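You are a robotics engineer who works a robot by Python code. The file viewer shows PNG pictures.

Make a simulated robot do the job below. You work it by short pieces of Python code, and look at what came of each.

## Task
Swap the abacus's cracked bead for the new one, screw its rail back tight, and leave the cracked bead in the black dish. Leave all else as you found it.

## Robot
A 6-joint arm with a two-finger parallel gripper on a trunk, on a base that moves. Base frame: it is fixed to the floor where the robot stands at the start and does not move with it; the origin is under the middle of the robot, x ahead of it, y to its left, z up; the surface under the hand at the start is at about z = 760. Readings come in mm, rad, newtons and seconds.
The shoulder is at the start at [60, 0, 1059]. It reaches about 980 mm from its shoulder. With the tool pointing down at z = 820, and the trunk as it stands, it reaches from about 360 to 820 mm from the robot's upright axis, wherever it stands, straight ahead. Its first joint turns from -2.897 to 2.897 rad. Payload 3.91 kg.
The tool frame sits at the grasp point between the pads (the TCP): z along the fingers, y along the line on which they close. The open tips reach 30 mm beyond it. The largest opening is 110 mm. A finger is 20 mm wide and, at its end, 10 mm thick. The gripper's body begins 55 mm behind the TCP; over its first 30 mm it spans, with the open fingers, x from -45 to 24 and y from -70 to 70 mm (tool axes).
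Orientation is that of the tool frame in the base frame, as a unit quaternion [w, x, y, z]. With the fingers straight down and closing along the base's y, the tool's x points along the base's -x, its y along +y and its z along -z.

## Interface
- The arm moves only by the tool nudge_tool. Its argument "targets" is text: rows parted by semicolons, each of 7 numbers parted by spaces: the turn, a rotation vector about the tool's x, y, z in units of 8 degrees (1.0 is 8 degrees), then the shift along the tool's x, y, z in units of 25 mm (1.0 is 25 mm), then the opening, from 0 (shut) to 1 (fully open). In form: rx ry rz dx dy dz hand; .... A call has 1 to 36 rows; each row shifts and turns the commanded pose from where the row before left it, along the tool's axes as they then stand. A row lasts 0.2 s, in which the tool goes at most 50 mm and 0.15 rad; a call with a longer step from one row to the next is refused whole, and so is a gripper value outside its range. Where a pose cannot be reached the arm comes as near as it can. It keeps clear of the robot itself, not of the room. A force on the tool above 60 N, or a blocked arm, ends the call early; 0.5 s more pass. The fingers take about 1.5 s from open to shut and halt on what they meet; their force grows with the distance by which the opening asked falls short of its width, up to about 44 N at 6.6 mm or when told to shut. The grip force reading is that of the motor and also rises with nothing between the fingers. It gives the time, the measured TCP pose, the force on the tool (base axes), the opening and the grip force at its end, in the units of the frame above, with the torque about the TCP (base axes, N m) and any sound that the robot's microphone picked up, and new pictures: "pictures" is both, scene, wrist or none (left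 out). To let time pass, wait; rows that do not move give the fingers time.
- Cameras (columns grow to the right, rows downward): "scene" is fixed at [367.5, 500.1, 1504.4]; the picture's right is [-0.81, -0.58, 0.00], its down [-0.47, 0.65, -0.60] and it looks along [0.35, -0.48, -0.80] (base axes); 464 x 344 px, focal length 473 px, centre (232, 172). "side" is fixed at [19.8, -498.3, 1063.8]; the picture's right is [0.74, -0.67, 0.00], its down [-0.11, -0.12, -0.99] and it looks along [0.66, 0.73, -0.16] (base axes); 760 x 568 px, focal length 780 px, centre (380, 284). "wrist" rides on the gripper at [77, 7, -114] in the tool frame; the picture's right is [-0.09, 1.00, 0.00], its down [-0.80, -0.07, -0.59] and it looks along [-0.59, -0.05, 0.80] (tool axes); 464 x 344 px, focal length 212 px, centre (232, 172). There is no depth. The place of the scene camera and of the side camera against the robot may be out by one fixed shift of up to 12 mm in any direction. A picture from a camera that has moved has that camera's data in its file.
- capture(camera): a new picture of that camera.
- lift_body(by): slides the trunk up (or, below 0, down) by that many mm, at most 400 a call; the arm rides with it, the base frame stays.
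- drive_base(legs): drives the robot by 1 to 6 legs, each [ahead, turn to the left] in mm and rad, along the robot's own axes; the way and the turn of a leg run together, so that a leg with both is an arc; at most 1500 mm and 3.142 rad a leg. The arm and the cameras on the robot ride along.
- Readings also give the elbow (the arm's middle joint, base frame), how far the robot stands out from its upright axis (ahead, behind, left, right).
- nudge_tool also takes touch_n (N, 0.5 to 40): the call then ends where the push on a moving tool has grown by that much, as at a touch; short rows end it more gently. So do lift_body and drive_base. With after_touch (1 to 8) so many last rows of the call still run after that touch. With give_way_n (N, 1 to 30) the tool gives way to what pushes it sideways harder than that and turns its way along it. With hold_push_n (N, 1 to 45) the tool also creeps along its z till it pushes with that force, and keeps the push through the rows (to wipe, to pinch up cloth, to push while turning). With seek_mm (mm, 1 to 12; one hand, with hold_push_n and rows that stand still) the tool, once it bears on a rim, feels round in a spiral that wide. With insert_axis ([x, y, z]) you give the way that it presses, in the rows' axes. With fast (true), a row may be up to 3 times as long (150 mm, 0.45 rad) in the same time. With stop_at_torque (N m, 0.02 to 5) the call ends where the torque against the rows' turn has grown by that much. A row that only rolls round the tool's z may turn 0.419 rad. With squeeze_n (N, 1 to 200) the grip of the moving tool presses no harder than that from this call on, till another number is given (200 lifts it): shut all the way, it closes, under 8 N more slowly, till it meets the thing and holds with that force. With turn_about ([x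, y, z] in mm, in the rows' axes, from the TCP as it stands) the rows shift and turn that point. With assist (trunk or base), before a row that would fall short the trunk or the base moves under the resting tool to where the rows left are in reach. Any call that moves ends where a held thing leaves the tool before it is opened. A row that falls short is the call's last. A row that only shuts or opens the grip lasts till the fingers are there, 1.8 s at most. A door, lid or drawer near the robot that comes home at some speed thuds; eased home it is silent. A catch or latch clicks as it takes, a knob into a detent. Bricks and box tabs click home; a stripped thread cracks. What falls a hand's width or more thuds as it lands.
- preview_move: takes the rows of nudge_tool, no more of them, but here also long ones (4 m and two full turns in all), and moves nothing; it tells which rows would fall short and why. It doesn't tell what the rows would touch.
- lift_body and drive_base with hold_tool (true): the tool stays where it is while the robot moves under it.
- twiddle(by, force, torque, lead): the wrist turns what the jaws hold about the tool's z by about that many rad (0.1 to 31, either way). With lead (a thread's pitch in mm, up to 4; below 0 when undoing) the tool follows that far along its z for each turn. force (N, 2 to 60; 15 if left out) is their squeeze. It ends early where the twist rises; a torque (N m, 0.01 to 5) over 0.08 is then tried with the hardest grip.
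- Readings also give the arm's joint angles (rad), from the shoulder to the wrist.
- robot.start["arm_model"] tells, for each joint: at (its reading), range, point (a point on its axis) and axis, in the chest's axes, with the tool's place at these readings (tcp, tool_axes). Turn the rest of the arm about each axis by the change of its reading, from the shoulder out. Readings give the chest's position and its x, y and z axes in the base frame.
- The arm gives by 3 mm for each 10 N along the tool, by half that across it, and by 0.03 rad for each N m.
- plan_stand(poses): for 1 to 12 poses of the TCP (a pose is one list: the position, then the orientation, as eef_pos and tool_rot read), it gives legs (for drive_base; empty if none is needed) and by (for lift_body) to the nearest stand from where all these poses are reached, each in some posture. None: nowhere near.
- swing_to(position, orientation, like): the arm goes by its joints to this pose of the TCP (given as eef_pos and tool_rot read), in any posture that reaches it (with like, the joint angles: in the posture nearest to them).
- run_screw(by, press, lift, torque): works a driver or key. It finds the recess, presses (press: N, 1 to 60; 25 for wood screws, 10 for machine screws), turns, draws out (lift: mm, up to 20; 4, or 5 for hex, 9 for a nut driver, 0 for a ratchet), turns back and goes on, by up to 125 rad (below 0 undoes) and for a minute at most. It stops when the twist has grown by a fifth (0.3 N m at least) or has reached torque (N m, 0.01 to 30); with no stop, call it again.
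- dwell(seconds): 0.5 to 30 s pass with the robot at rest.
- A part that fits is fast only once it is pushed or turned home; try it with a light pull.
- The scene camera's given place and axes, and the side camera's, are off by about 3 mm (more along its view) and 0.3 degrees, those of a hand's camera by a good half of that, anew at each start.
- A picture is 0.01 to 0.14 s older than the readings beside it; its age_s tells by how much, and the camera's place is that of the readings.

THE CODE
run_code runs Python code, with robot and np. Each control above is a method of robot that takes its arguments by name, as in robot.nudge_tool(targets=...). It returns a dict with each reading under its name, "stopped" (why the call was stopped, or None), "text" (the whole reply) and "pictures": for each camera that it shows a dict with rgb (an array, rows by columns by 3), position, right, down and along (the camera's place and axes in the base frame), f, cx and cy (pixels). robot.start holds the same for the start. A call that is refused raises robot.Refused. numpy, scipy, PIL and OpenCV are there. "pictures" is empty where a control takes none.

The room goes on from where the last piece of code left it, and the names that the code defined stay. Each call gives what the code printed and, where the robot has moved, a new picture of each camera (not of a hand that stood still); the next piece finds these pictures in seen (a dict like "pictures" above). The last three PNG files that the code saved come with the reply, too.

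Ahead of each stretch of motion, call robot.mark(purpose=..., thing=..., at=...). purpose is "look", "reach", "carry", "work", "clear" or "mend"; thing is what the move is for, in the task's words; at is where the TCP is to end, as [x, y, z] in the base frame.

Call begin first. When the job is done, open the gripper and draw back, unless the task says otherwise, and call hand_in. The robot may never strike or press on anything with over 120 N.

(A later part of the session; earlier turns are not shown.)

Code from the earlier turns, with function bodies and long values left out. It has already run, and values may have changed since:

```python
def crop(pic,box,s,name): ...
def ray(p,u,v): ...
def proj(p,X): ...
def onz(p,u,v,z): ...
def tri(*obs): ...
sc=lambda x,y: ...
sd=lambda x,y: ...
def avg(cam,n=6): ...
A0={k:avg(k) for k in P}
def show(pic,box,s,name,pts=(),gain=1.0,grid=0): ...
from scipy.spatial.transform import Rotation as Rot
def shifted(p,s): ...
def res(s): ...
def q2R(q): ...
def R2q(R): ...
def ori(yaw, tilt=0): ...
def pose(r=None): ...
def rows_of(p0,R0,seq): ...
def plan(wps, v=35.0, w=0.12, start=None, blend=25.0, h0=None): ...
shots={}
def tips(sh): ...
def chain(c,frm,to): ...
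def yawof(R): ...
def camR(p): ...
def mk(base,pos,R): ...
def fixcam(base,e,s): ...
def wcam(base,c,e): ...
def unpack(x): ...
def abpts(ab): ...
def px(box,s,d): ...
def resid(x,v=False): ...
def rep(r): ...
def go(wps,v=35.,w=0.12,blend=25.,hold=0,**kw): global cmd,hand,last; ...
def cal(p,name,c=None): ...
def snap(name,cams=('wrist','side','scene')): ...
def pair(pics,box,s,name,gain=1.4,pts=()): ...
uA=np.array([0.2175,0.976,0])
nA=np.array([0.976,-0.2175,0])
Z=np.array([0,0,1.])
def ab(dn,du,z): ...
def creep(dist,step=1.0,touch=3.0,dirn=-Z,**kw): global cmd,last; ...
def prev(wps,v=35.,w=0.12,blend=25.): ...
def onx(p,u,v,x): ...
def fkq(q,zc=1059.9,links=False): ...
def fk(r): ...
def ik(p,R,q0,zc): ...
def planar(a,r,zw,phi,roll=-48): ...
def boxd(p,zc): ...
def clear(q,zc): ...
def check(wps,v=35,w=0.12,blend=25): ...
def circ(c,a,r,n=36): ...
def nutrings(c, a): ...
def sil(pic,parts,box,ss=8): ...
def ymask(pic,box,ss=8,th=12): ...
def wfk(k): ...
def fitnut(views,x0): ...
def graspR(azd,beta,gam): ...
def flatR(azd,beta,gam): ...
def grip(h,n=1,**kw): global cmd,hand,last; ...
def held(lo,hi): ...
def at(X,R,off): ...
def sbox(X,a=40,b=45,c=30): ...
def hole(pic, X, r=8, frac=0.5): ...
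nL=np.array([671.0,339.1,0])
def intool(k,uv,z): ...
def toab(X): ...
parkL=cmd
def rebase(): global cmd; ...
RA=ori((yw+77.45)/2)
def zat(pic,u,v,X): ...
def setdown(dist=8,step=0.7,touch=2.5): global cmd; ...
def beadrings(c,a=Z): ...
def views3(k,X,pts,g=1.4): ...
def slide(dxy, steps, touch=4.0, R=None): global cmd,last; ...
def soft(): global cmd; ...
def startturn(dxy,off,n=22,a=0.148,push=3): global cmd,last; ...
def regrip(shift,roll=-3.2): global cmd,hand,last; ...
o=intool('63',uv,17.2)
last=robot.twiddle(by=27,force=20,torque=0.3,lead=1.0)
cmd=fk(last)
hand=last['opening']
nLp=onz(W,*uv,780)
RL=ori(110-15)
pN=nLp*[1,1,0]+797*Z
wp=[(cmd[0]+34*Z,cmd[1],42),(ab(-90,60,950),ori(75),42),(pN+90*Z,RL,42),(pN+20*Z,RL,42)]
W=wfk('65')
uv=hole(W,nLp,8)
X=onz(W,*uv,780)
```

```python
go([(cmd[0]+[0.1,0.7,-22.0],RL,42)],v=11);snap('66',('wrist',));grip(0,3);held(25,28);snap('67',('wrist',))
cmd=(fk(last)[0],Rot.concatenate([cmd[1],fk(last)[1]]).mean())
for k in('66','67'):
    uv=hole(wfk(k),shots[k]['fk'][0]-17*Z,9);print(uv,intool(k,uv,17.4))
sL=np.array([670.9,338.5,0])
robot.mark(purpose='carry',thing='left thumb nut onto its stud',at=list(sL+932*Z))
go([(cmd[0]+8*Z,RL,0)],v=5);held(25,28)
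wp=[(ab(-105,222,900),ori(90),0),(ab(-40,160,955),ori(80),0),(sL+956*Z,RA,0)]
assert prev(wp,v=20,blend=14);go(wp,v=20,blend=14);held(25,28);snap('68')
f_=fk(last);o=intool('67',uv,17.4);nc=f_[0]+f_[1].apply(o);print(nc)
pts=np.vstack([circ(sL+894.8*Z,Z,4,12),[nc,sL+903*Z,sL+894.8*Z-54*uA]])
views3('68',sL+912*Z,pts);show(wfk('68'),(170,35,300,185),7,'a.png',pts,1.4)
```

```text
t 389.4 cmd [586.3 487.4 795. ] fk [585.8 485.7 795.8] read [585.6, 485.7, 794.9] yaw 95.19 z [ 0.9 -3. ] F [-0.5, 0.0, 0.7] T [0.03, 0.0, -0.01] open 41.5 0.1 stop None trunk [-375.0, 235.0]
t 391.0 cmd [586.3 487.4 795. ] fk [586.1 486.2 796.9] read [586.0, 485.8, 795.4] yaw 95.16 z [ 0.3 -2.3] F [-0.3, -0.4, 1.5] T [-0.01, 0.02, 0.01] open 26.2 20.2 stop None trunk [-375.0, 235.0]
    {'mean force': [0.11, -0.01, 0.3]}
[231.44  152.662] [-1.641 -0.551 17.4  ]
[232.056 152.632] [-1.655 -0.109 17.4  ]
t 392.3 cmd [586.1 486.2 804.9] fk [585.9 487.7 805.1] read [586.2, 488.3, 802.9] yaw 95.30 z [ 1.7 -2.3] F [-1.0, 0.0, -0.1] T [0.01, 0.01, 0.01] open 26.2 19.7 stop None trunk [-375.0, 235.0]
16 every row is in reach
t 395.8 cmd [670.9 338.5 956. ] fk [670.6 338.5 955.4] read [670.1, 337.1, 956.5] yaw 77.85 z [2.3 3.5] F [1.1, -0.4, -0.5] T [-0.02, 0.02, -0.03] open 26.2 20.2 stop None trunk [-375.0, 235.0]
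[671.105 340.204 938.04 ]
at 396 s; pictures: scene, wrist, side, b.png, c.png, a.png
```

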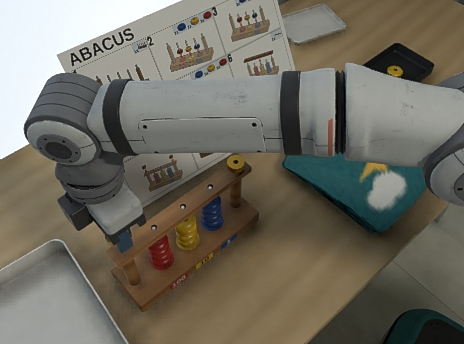

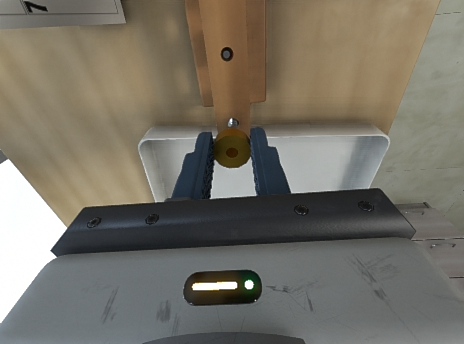

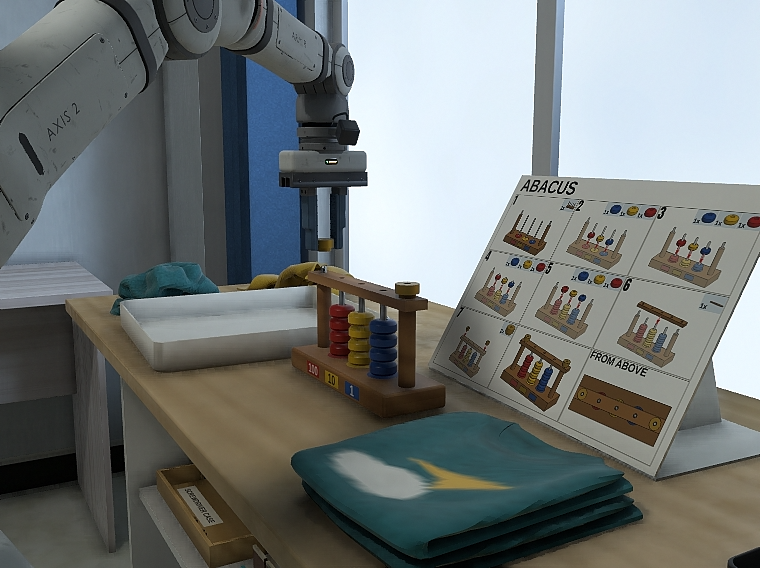

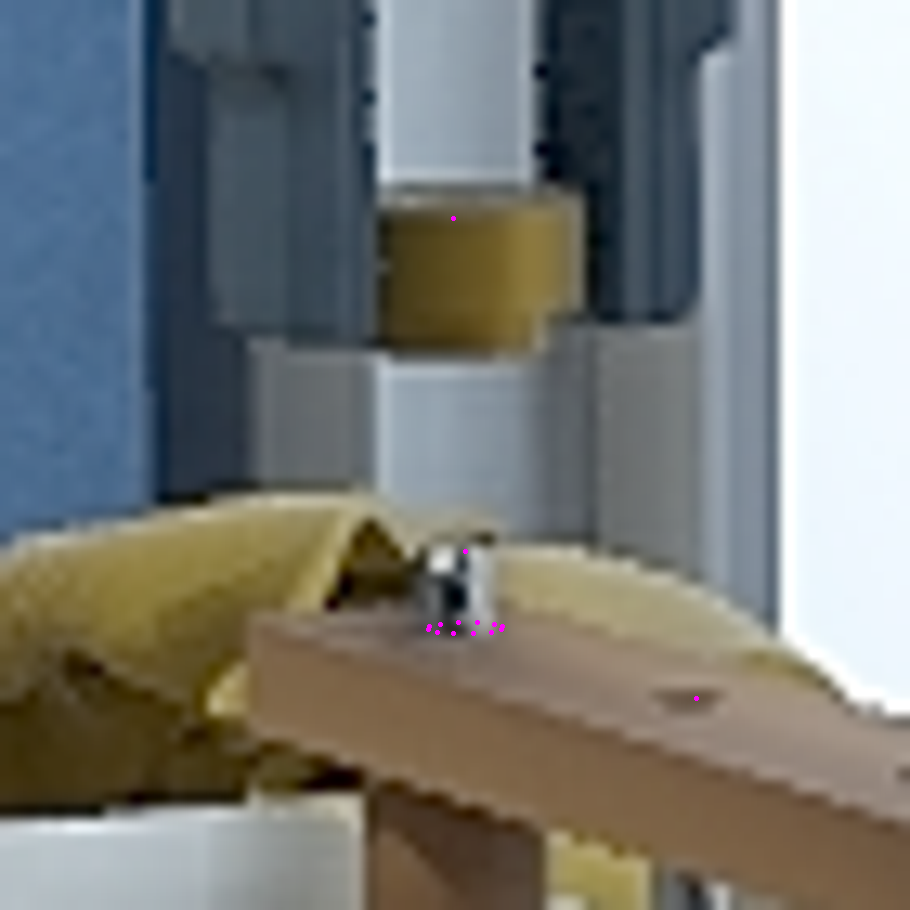

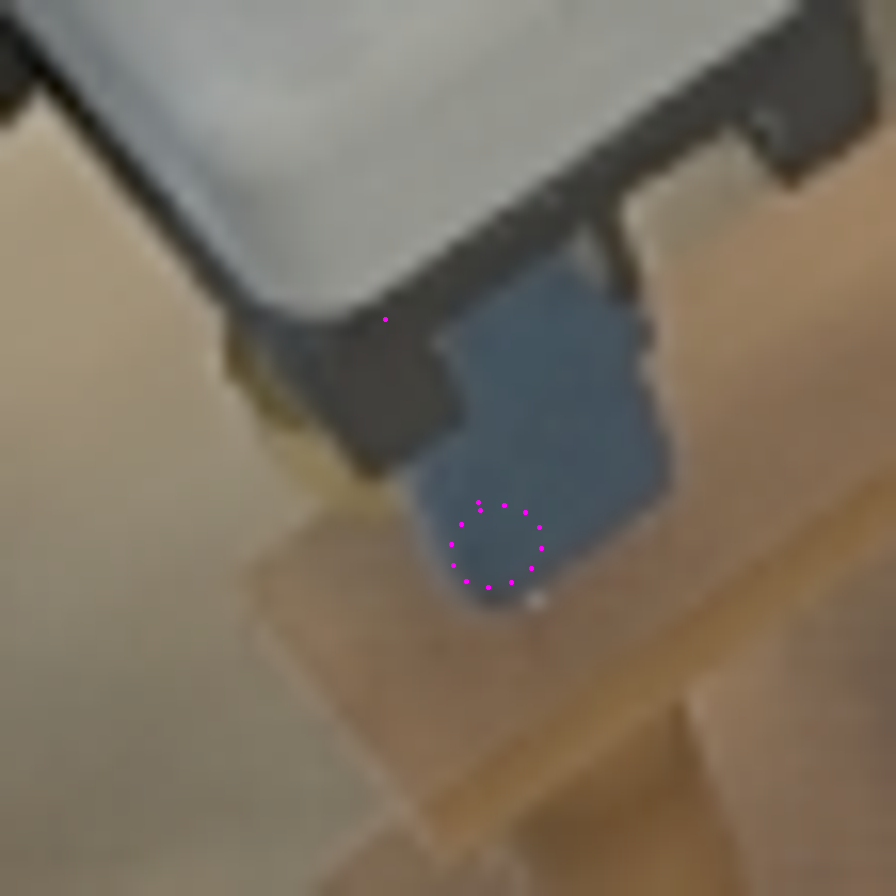

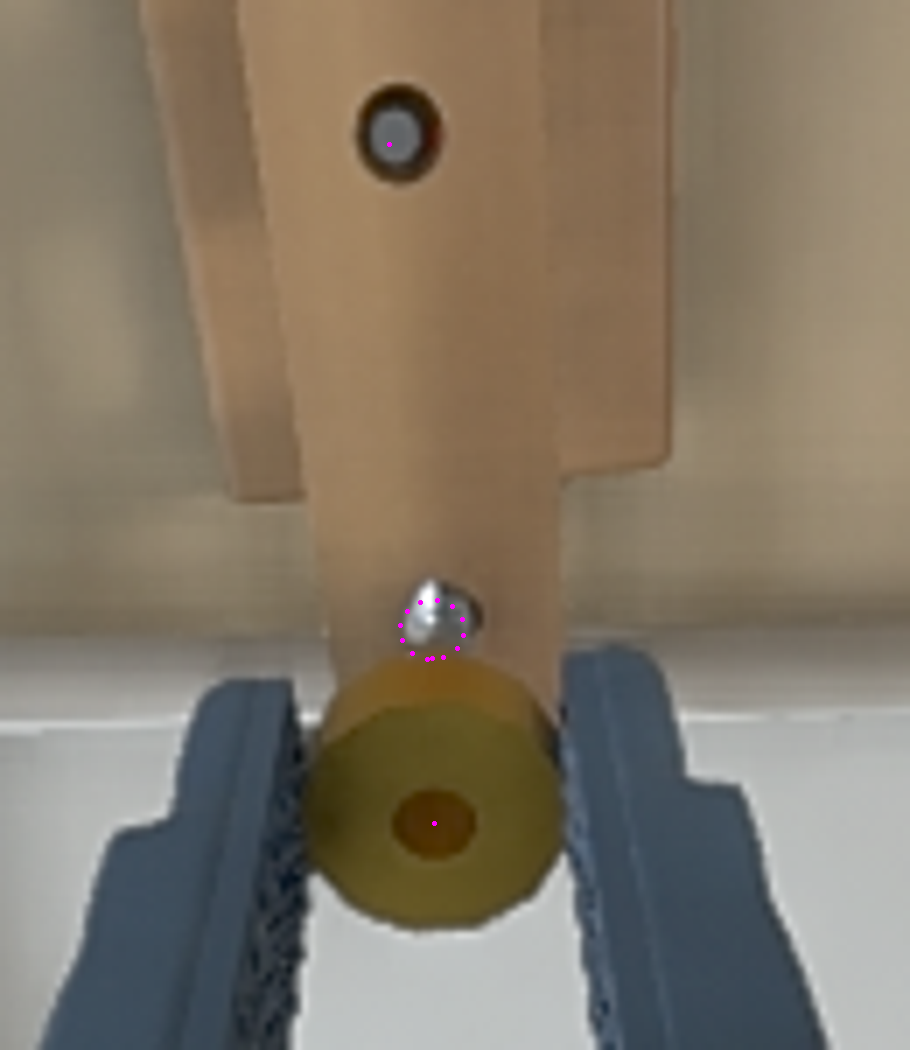

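```python
slide(-0.9*uA-0.5*nA,[3,4,4,4,2.5,1.5,1,1]+[.6]*12,touch=4);snap('69')
pair([shots['24']['side'],shots['69']['side']],sbox(nL+905*Z),8,'a.png')
pair([shots['68']['wrist'],shots['69']['wrist']],(190,110,280,200),7,'b.png')
```

```text
t 398.7 cmd [670.2 337.7 933.3] fk [670.  337.8 933.3] read [670.1, 338.0, 934.2] yaw 77.81 z [2.4 1.3] F [0.7, -1.0, -1.6] T [-0.06, 0.04, -0.02] open 26.2 19.5 stop stopped in row 12: the force on the tool changed by as much as was asked; the commanded pose now lies on the row's line, as far along as the tool got trunk [-375.0, 235.0]
    {'stopped in row 12': "the force on the tool changed by as much as was asked; the commanded pose now lies on the row's line, as far along as the tool got"}
at 399 s; pictures: scene, wrist, side, a.png, b.png
```

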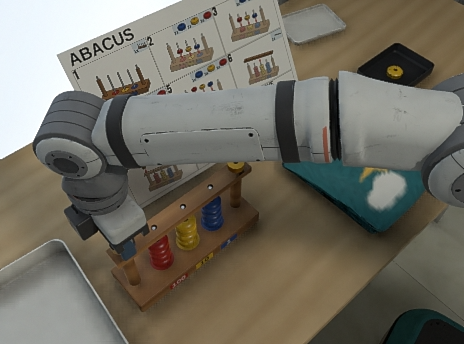

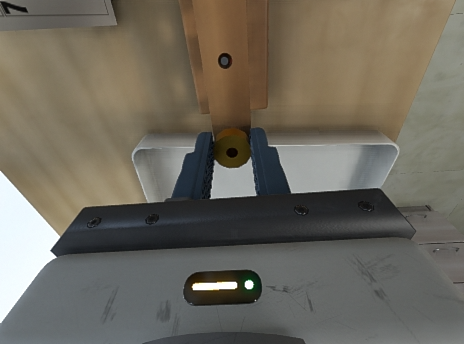

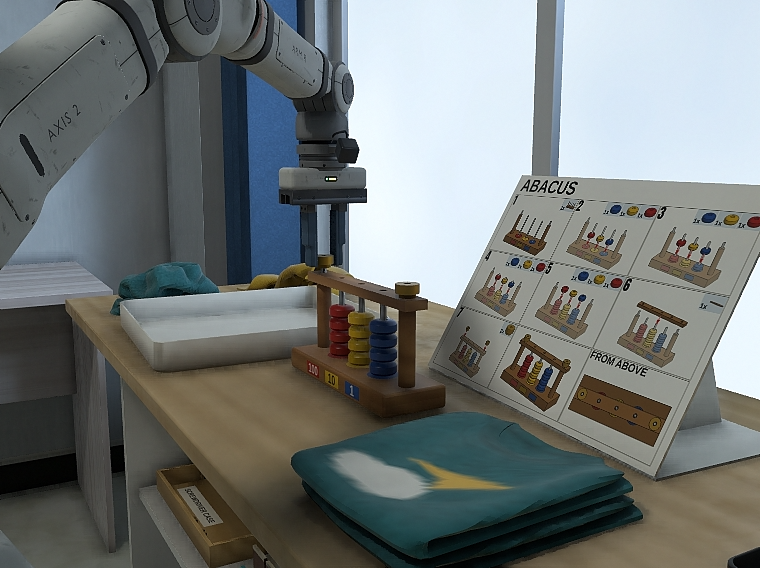

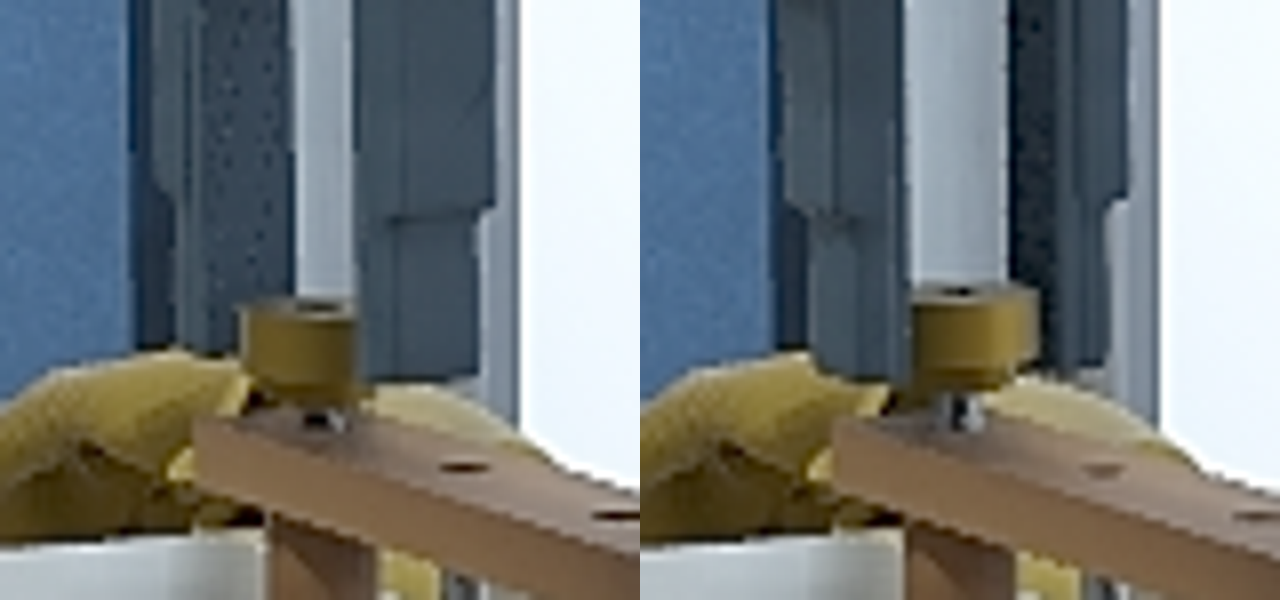

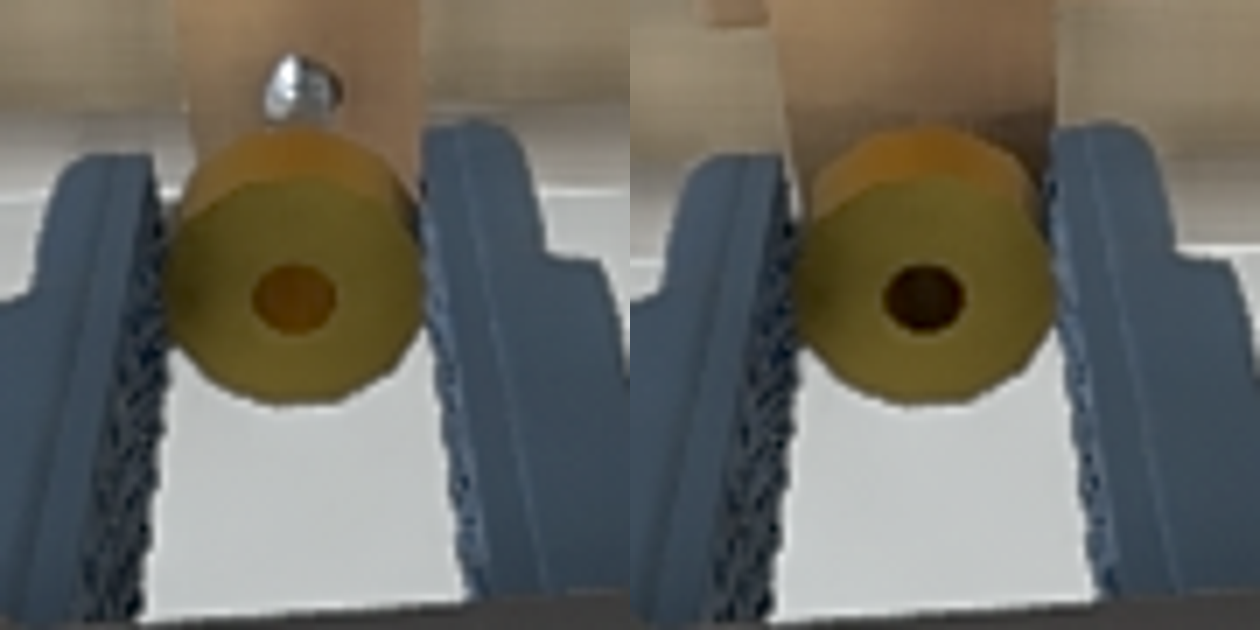

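```python
robot.mark(purpose='work',thing='left thumb nut: screw tight',at=list(sL+928*Z))
startturn(np.array([0.1,-0.15,0]),[-0.9,0,0]);snap('70')
pair([shots['24']['side'],shots['70']['side']],sbox(nL+905*Z),8,'a.png')
pair([shots['69']['wrist'],shots['70']['wrist']],(190,110,280,200),7,'b.png')
```

```text
t 403.5 cmd [670.5 340.1 930.8] fk [670.5 340.1 930.8] read [670.8, 340.8, 931.0] yaw -109.00 z [1.4 3. ] F [1.3, 3.6, 3.6] T [-0.01, 0.02, 0.0] open 26.2 20.0 stop None trunk [-375.0, 235.0]
at 404 s; pictures: scene, wrist, side, a.png, b.png
```

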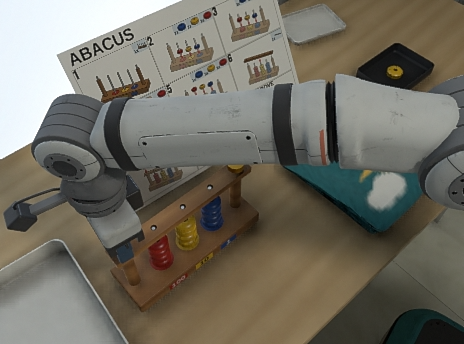

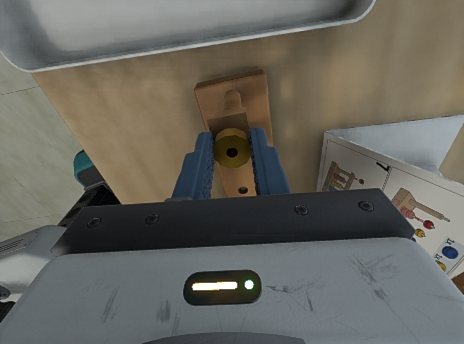

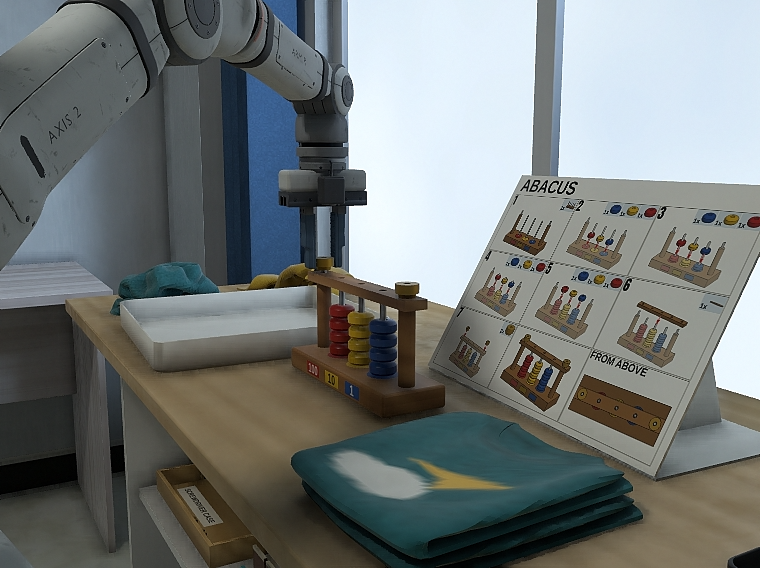

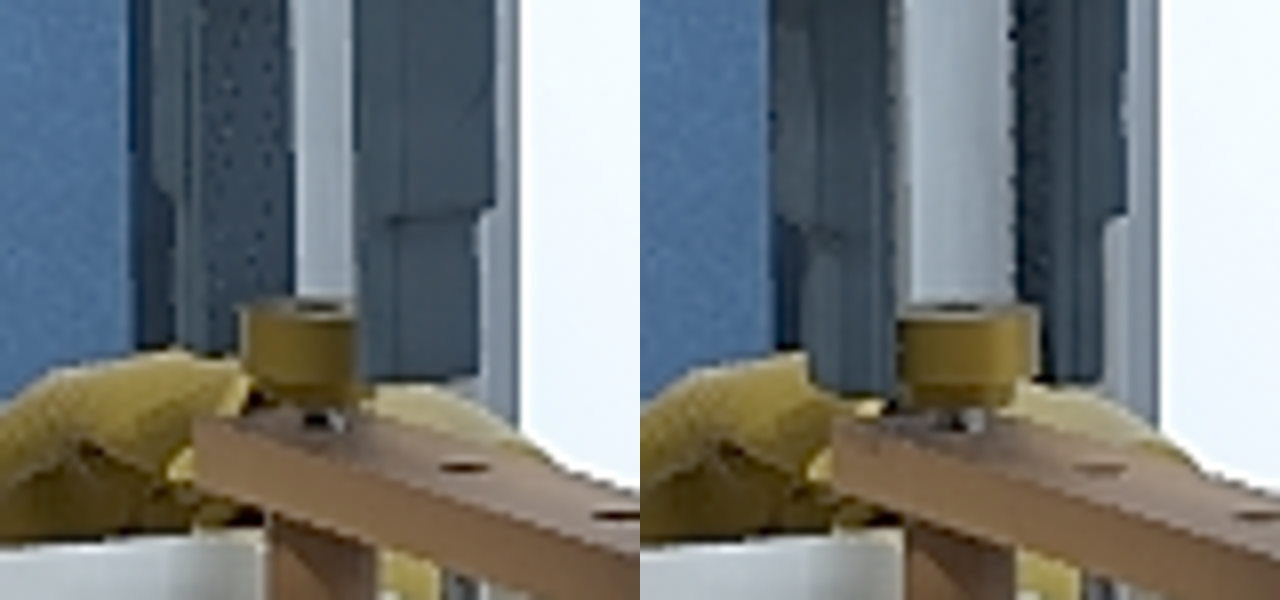

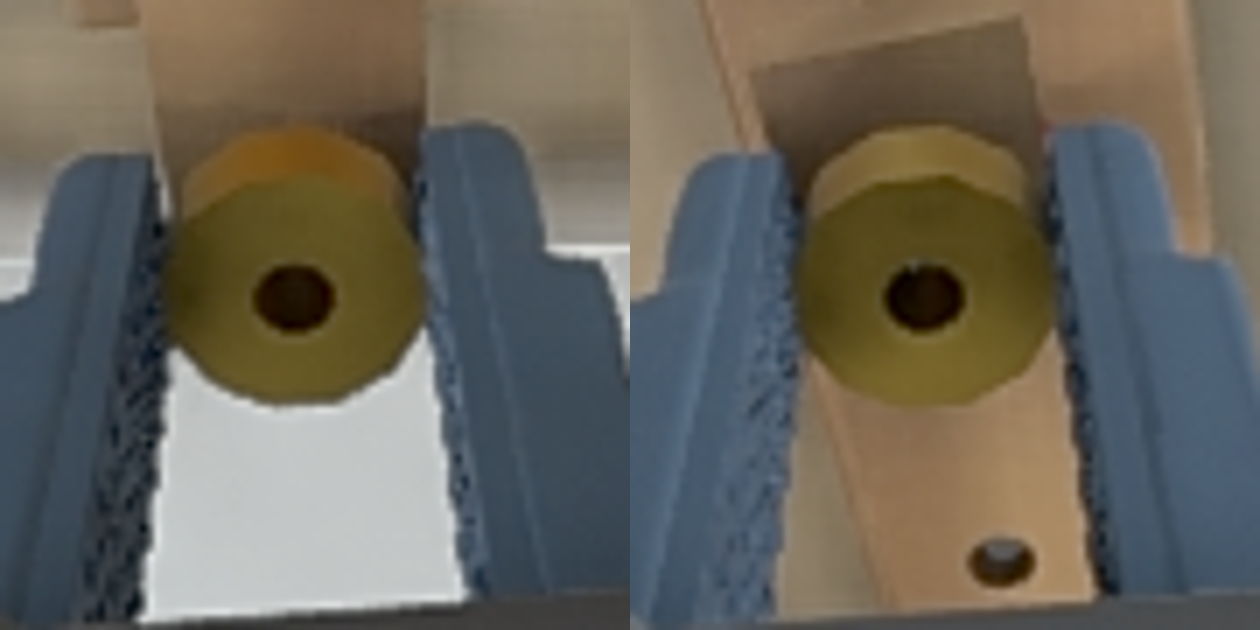

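```python
regrip(np.array([-0.05,-0.6,2.2]));snap('71',('wrist','side'))
f_=fk(last);uv=hole(wfk('71'),f_[0]-17*Z,9);o=intool('71',uv,f_[0][2]-914.8);print(uv,o)
assert np.linalg.norm(o[:2])<1.6
last=robot.twiddle(by=27,force=20,torque=0.3,lead=1.0);cmd=fk(last);rep(last);hand=last['opening'];snap('72')
pair([A0['side'],shots['72']['side']],sbox(nL+905*Z),8,'a.png')
pair([shots['71']['wrist'],shots['72']['wrist']],(190,110,280,200),7,'b.png')
```

```text
t 406.5 cmd [670.5 339.5 933. ] fk [669.9 340.4 933.2] read [669.7, 339.6, 931.8] yaw 74.34 z [5.1 0.5] F [-0.5, 1.2, 0.5] T [0.0, -0.01, -0.02] open 37.3 0.0 stop None trunk [-375.0, 235.0]
[231.116 149.047] [ 0.777 -0.569 18.393]
t 468.1 cmd [670.2 340.2 926.9] fk [670.2 340.2 926.9] read [669.6, 340.1, 926.8] yaw 45.46 z [7.9 7.7] F [0.0, -0.9, 0.5] T [0.01, 0.0, 0.0] open 41.4 0.0 stop the twist at the wrist rose to the torque asked for trunk [-375.0, 235.0]
    {'mean force': [-0.14, 0.07, -0.04], 'fingers rolled': 22.427, 'strokes': 11}
at 468 s; pictures: scene, wrist, side, a.png, b.png
```

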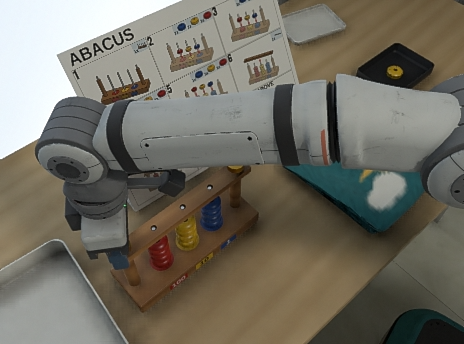

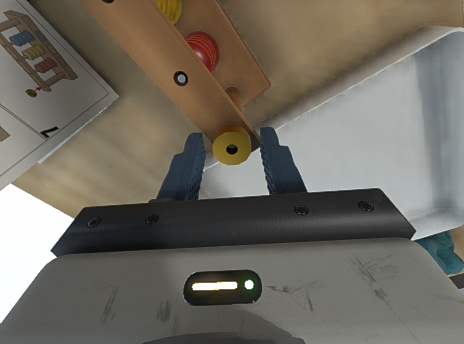

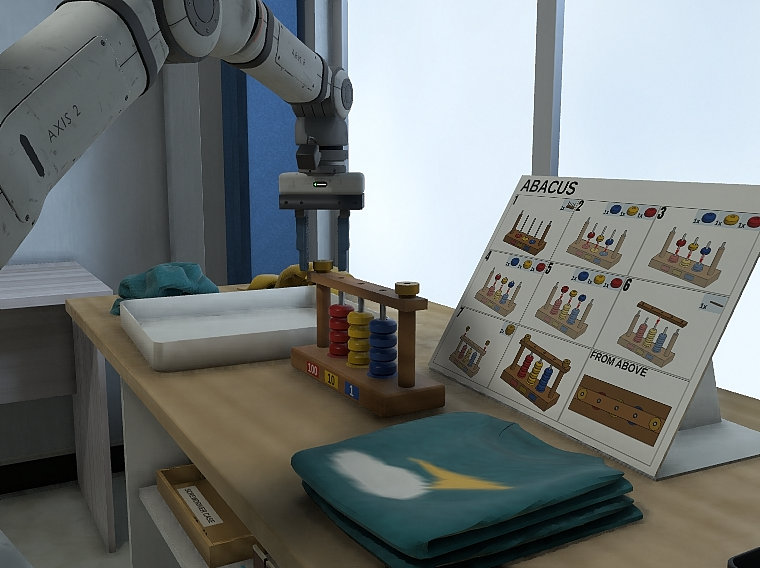

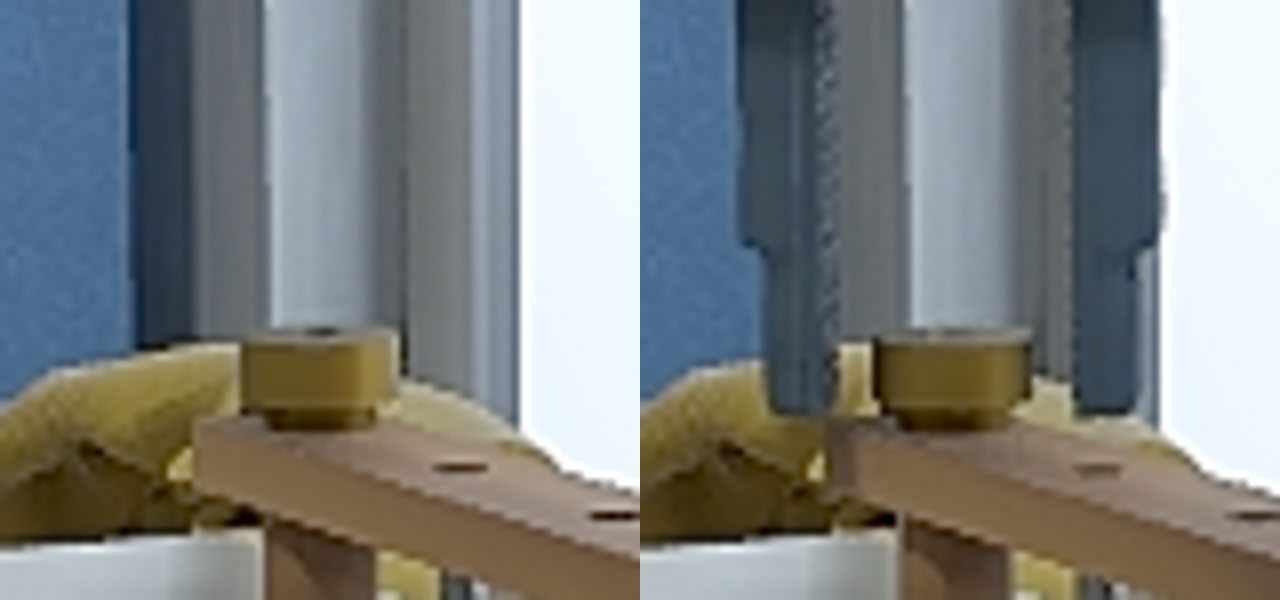

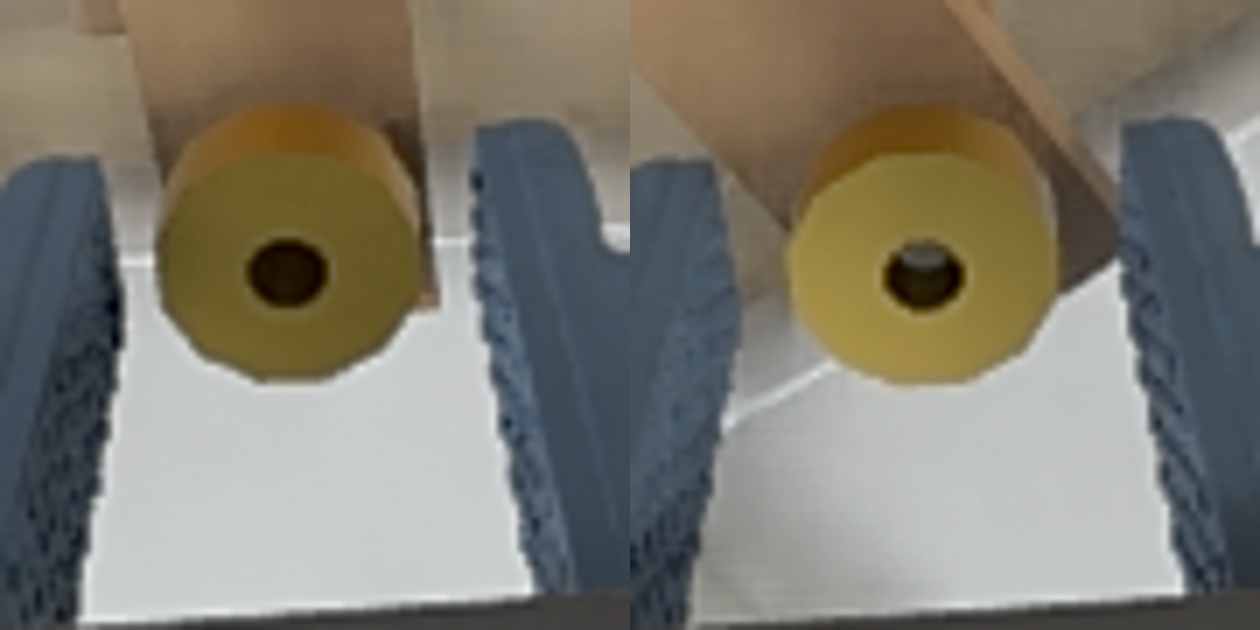

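```python
robot.mark(purpose='clear',thing='abacus',at=[400,60,1020])
wp=[(cmd[0]+38*Z,cmd[1],42),([400,60,1020],ori(15),110)]
assert prev(wp,blend=14);go(wp,blend=14);snap('73')
pair([A0['side'],shots['73']['side']],(280,240,460,430),5,'a.png',1.3)
pair([A0['scene'],shots['73']['scene']],(0,0,464,344),2,'b.png',1.2)
pair([A0['scene'],shots['73']['scene']],(90,140,280,320),4.5,'c.png',1.2)
```

```text
15 every row is in reach
t 471.6 cmd [ 400.   60. 1020.] fk [ 398.7   60.  1019.2] read [398.6, 60.6, 1020.0] yaw 14.78 z [0.9 4.7] F [0.1, -0.2, -0.2] T [0.0, -0.01, -0.02] open 108.3 0.1 stop None trunk [-375.0, 235.0]
at 472 s; pictures: scene, wrist, side, a.png, b.png, c.png
```

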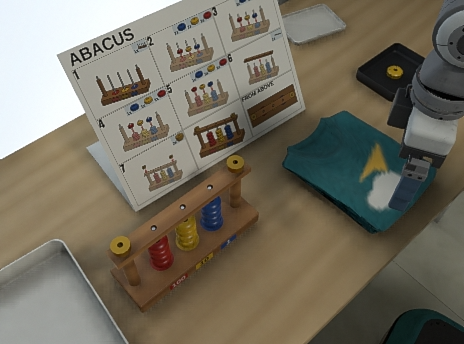

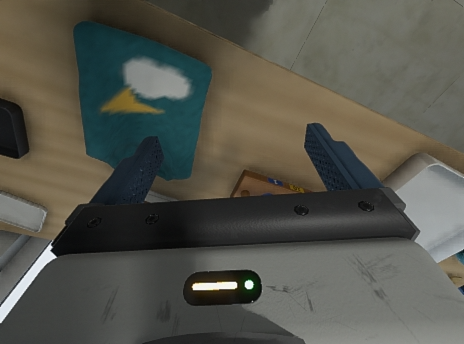

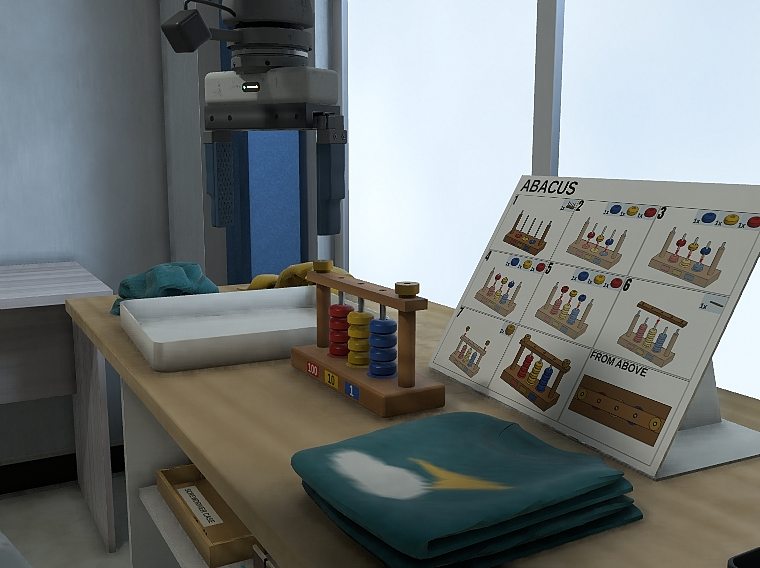

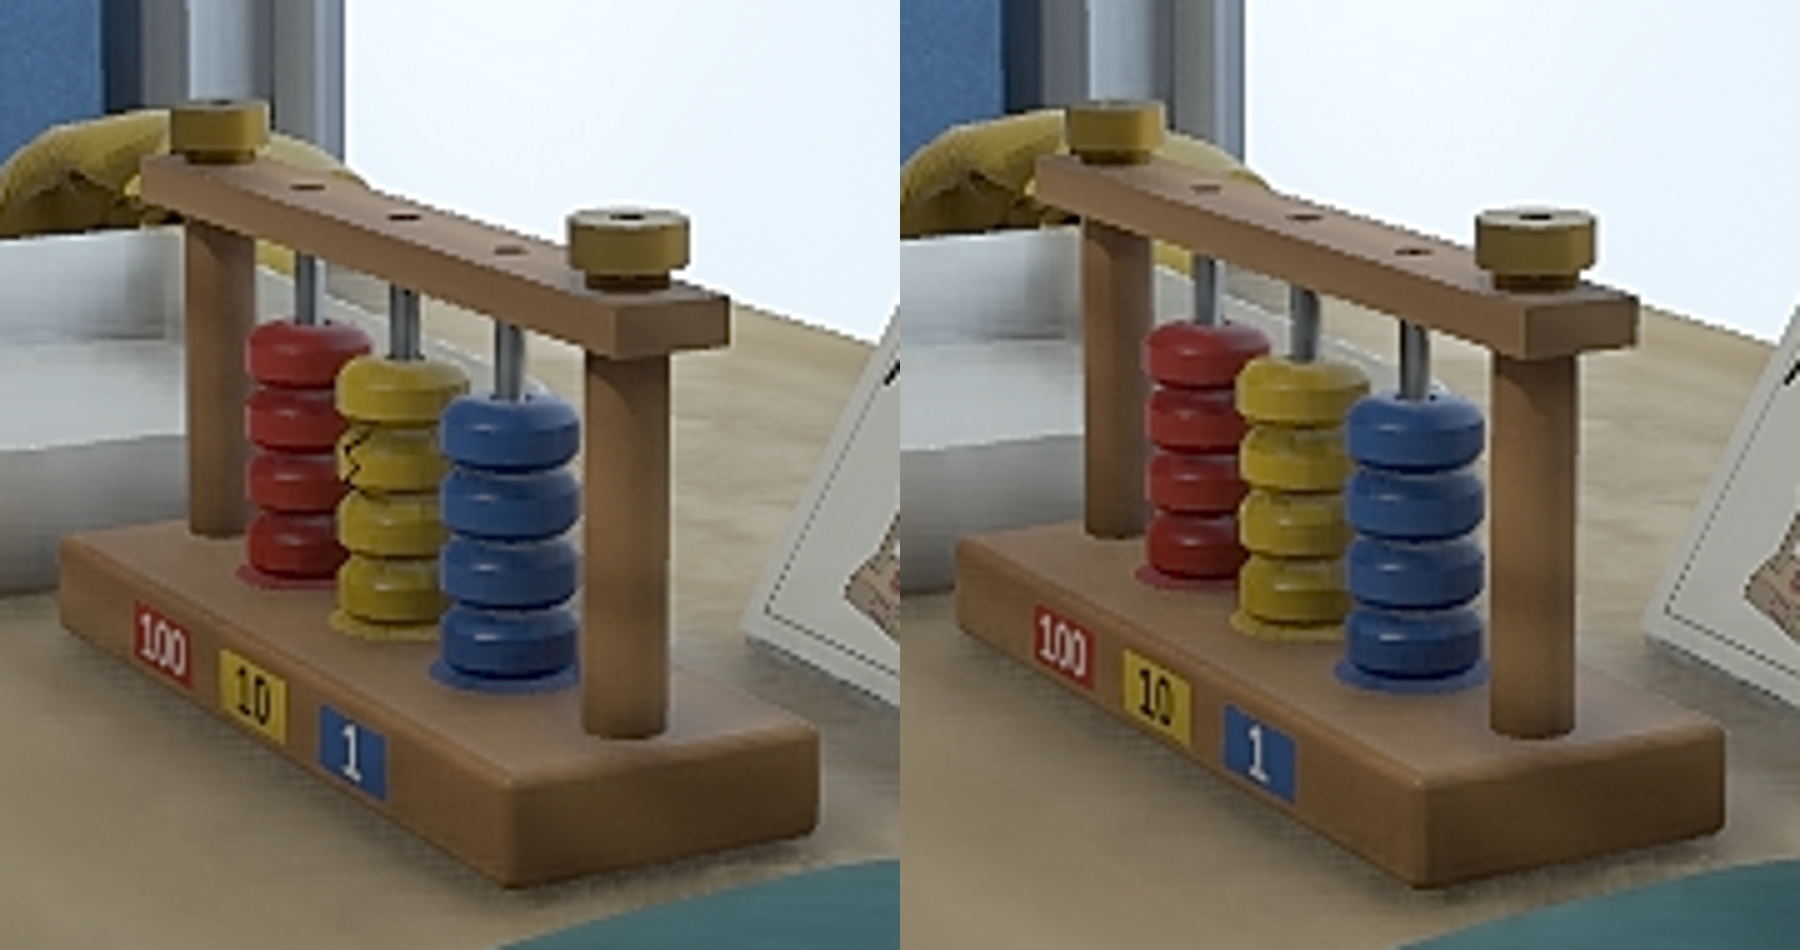

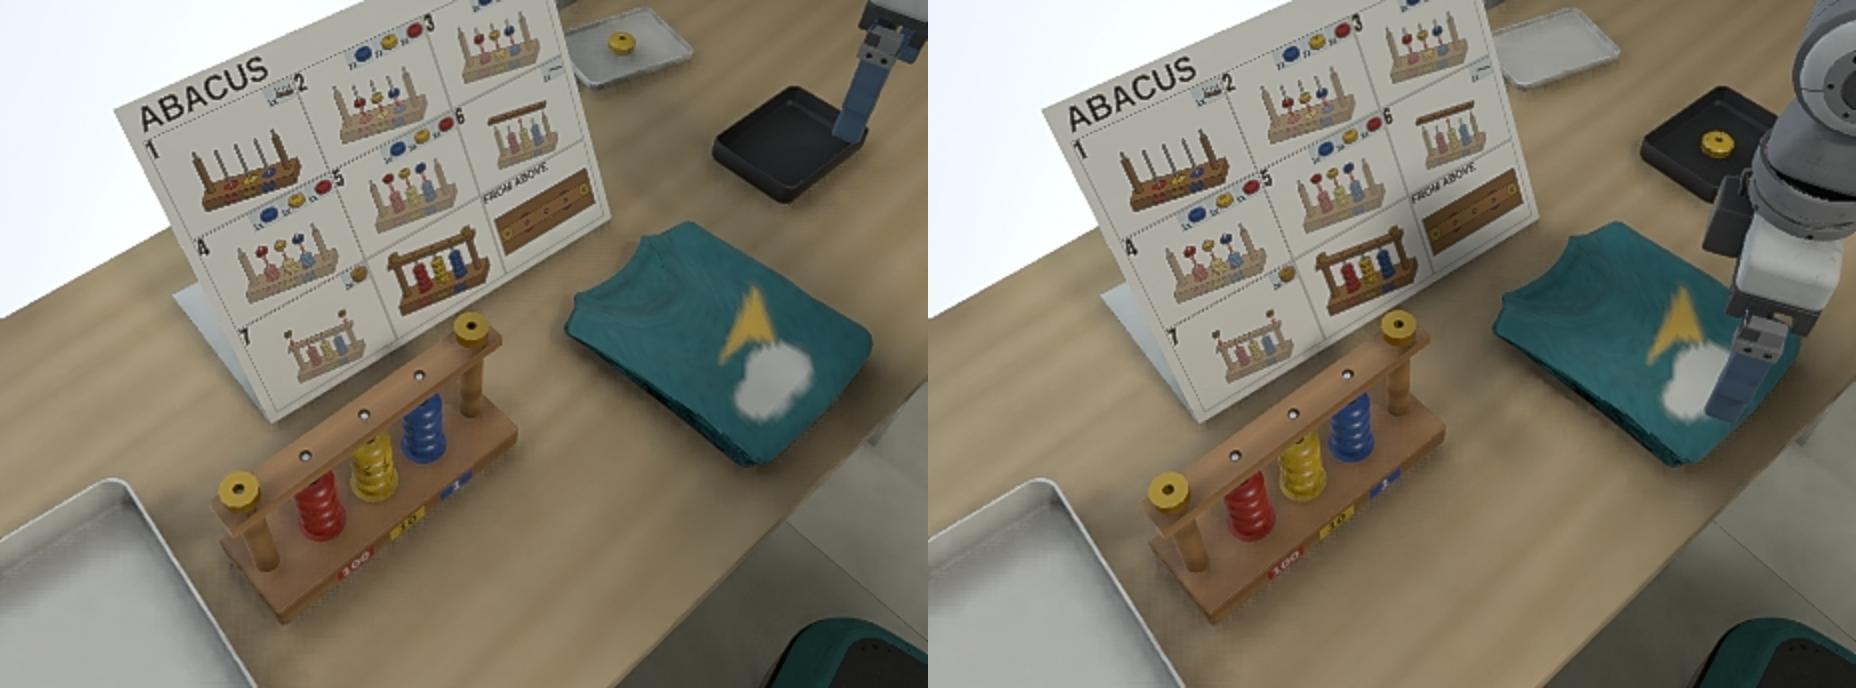

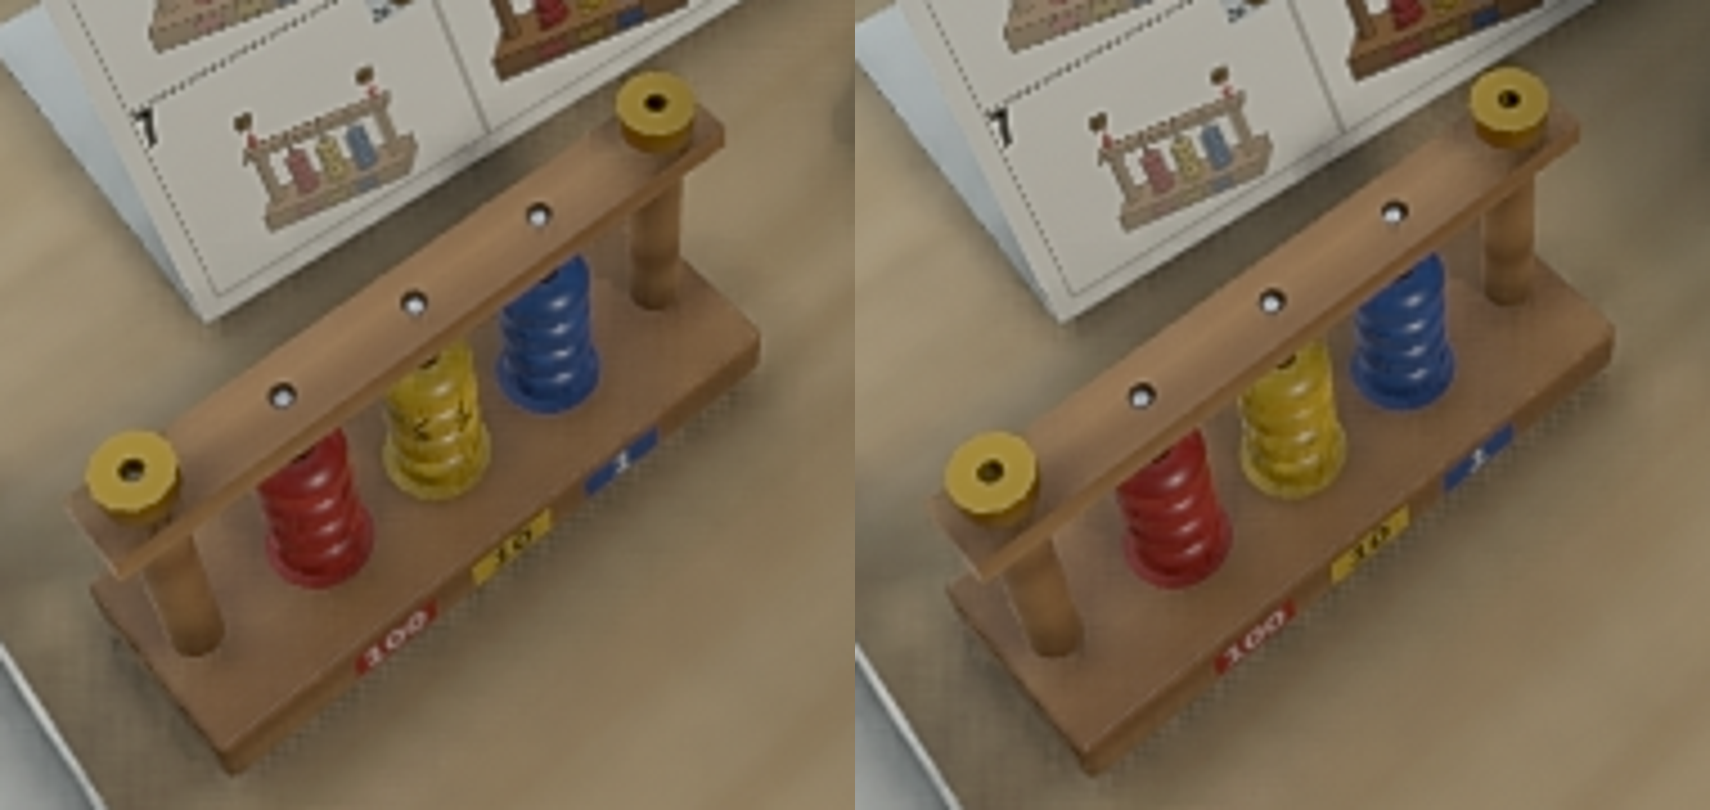

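Request:
hand_in()

```text
Handed in.
```

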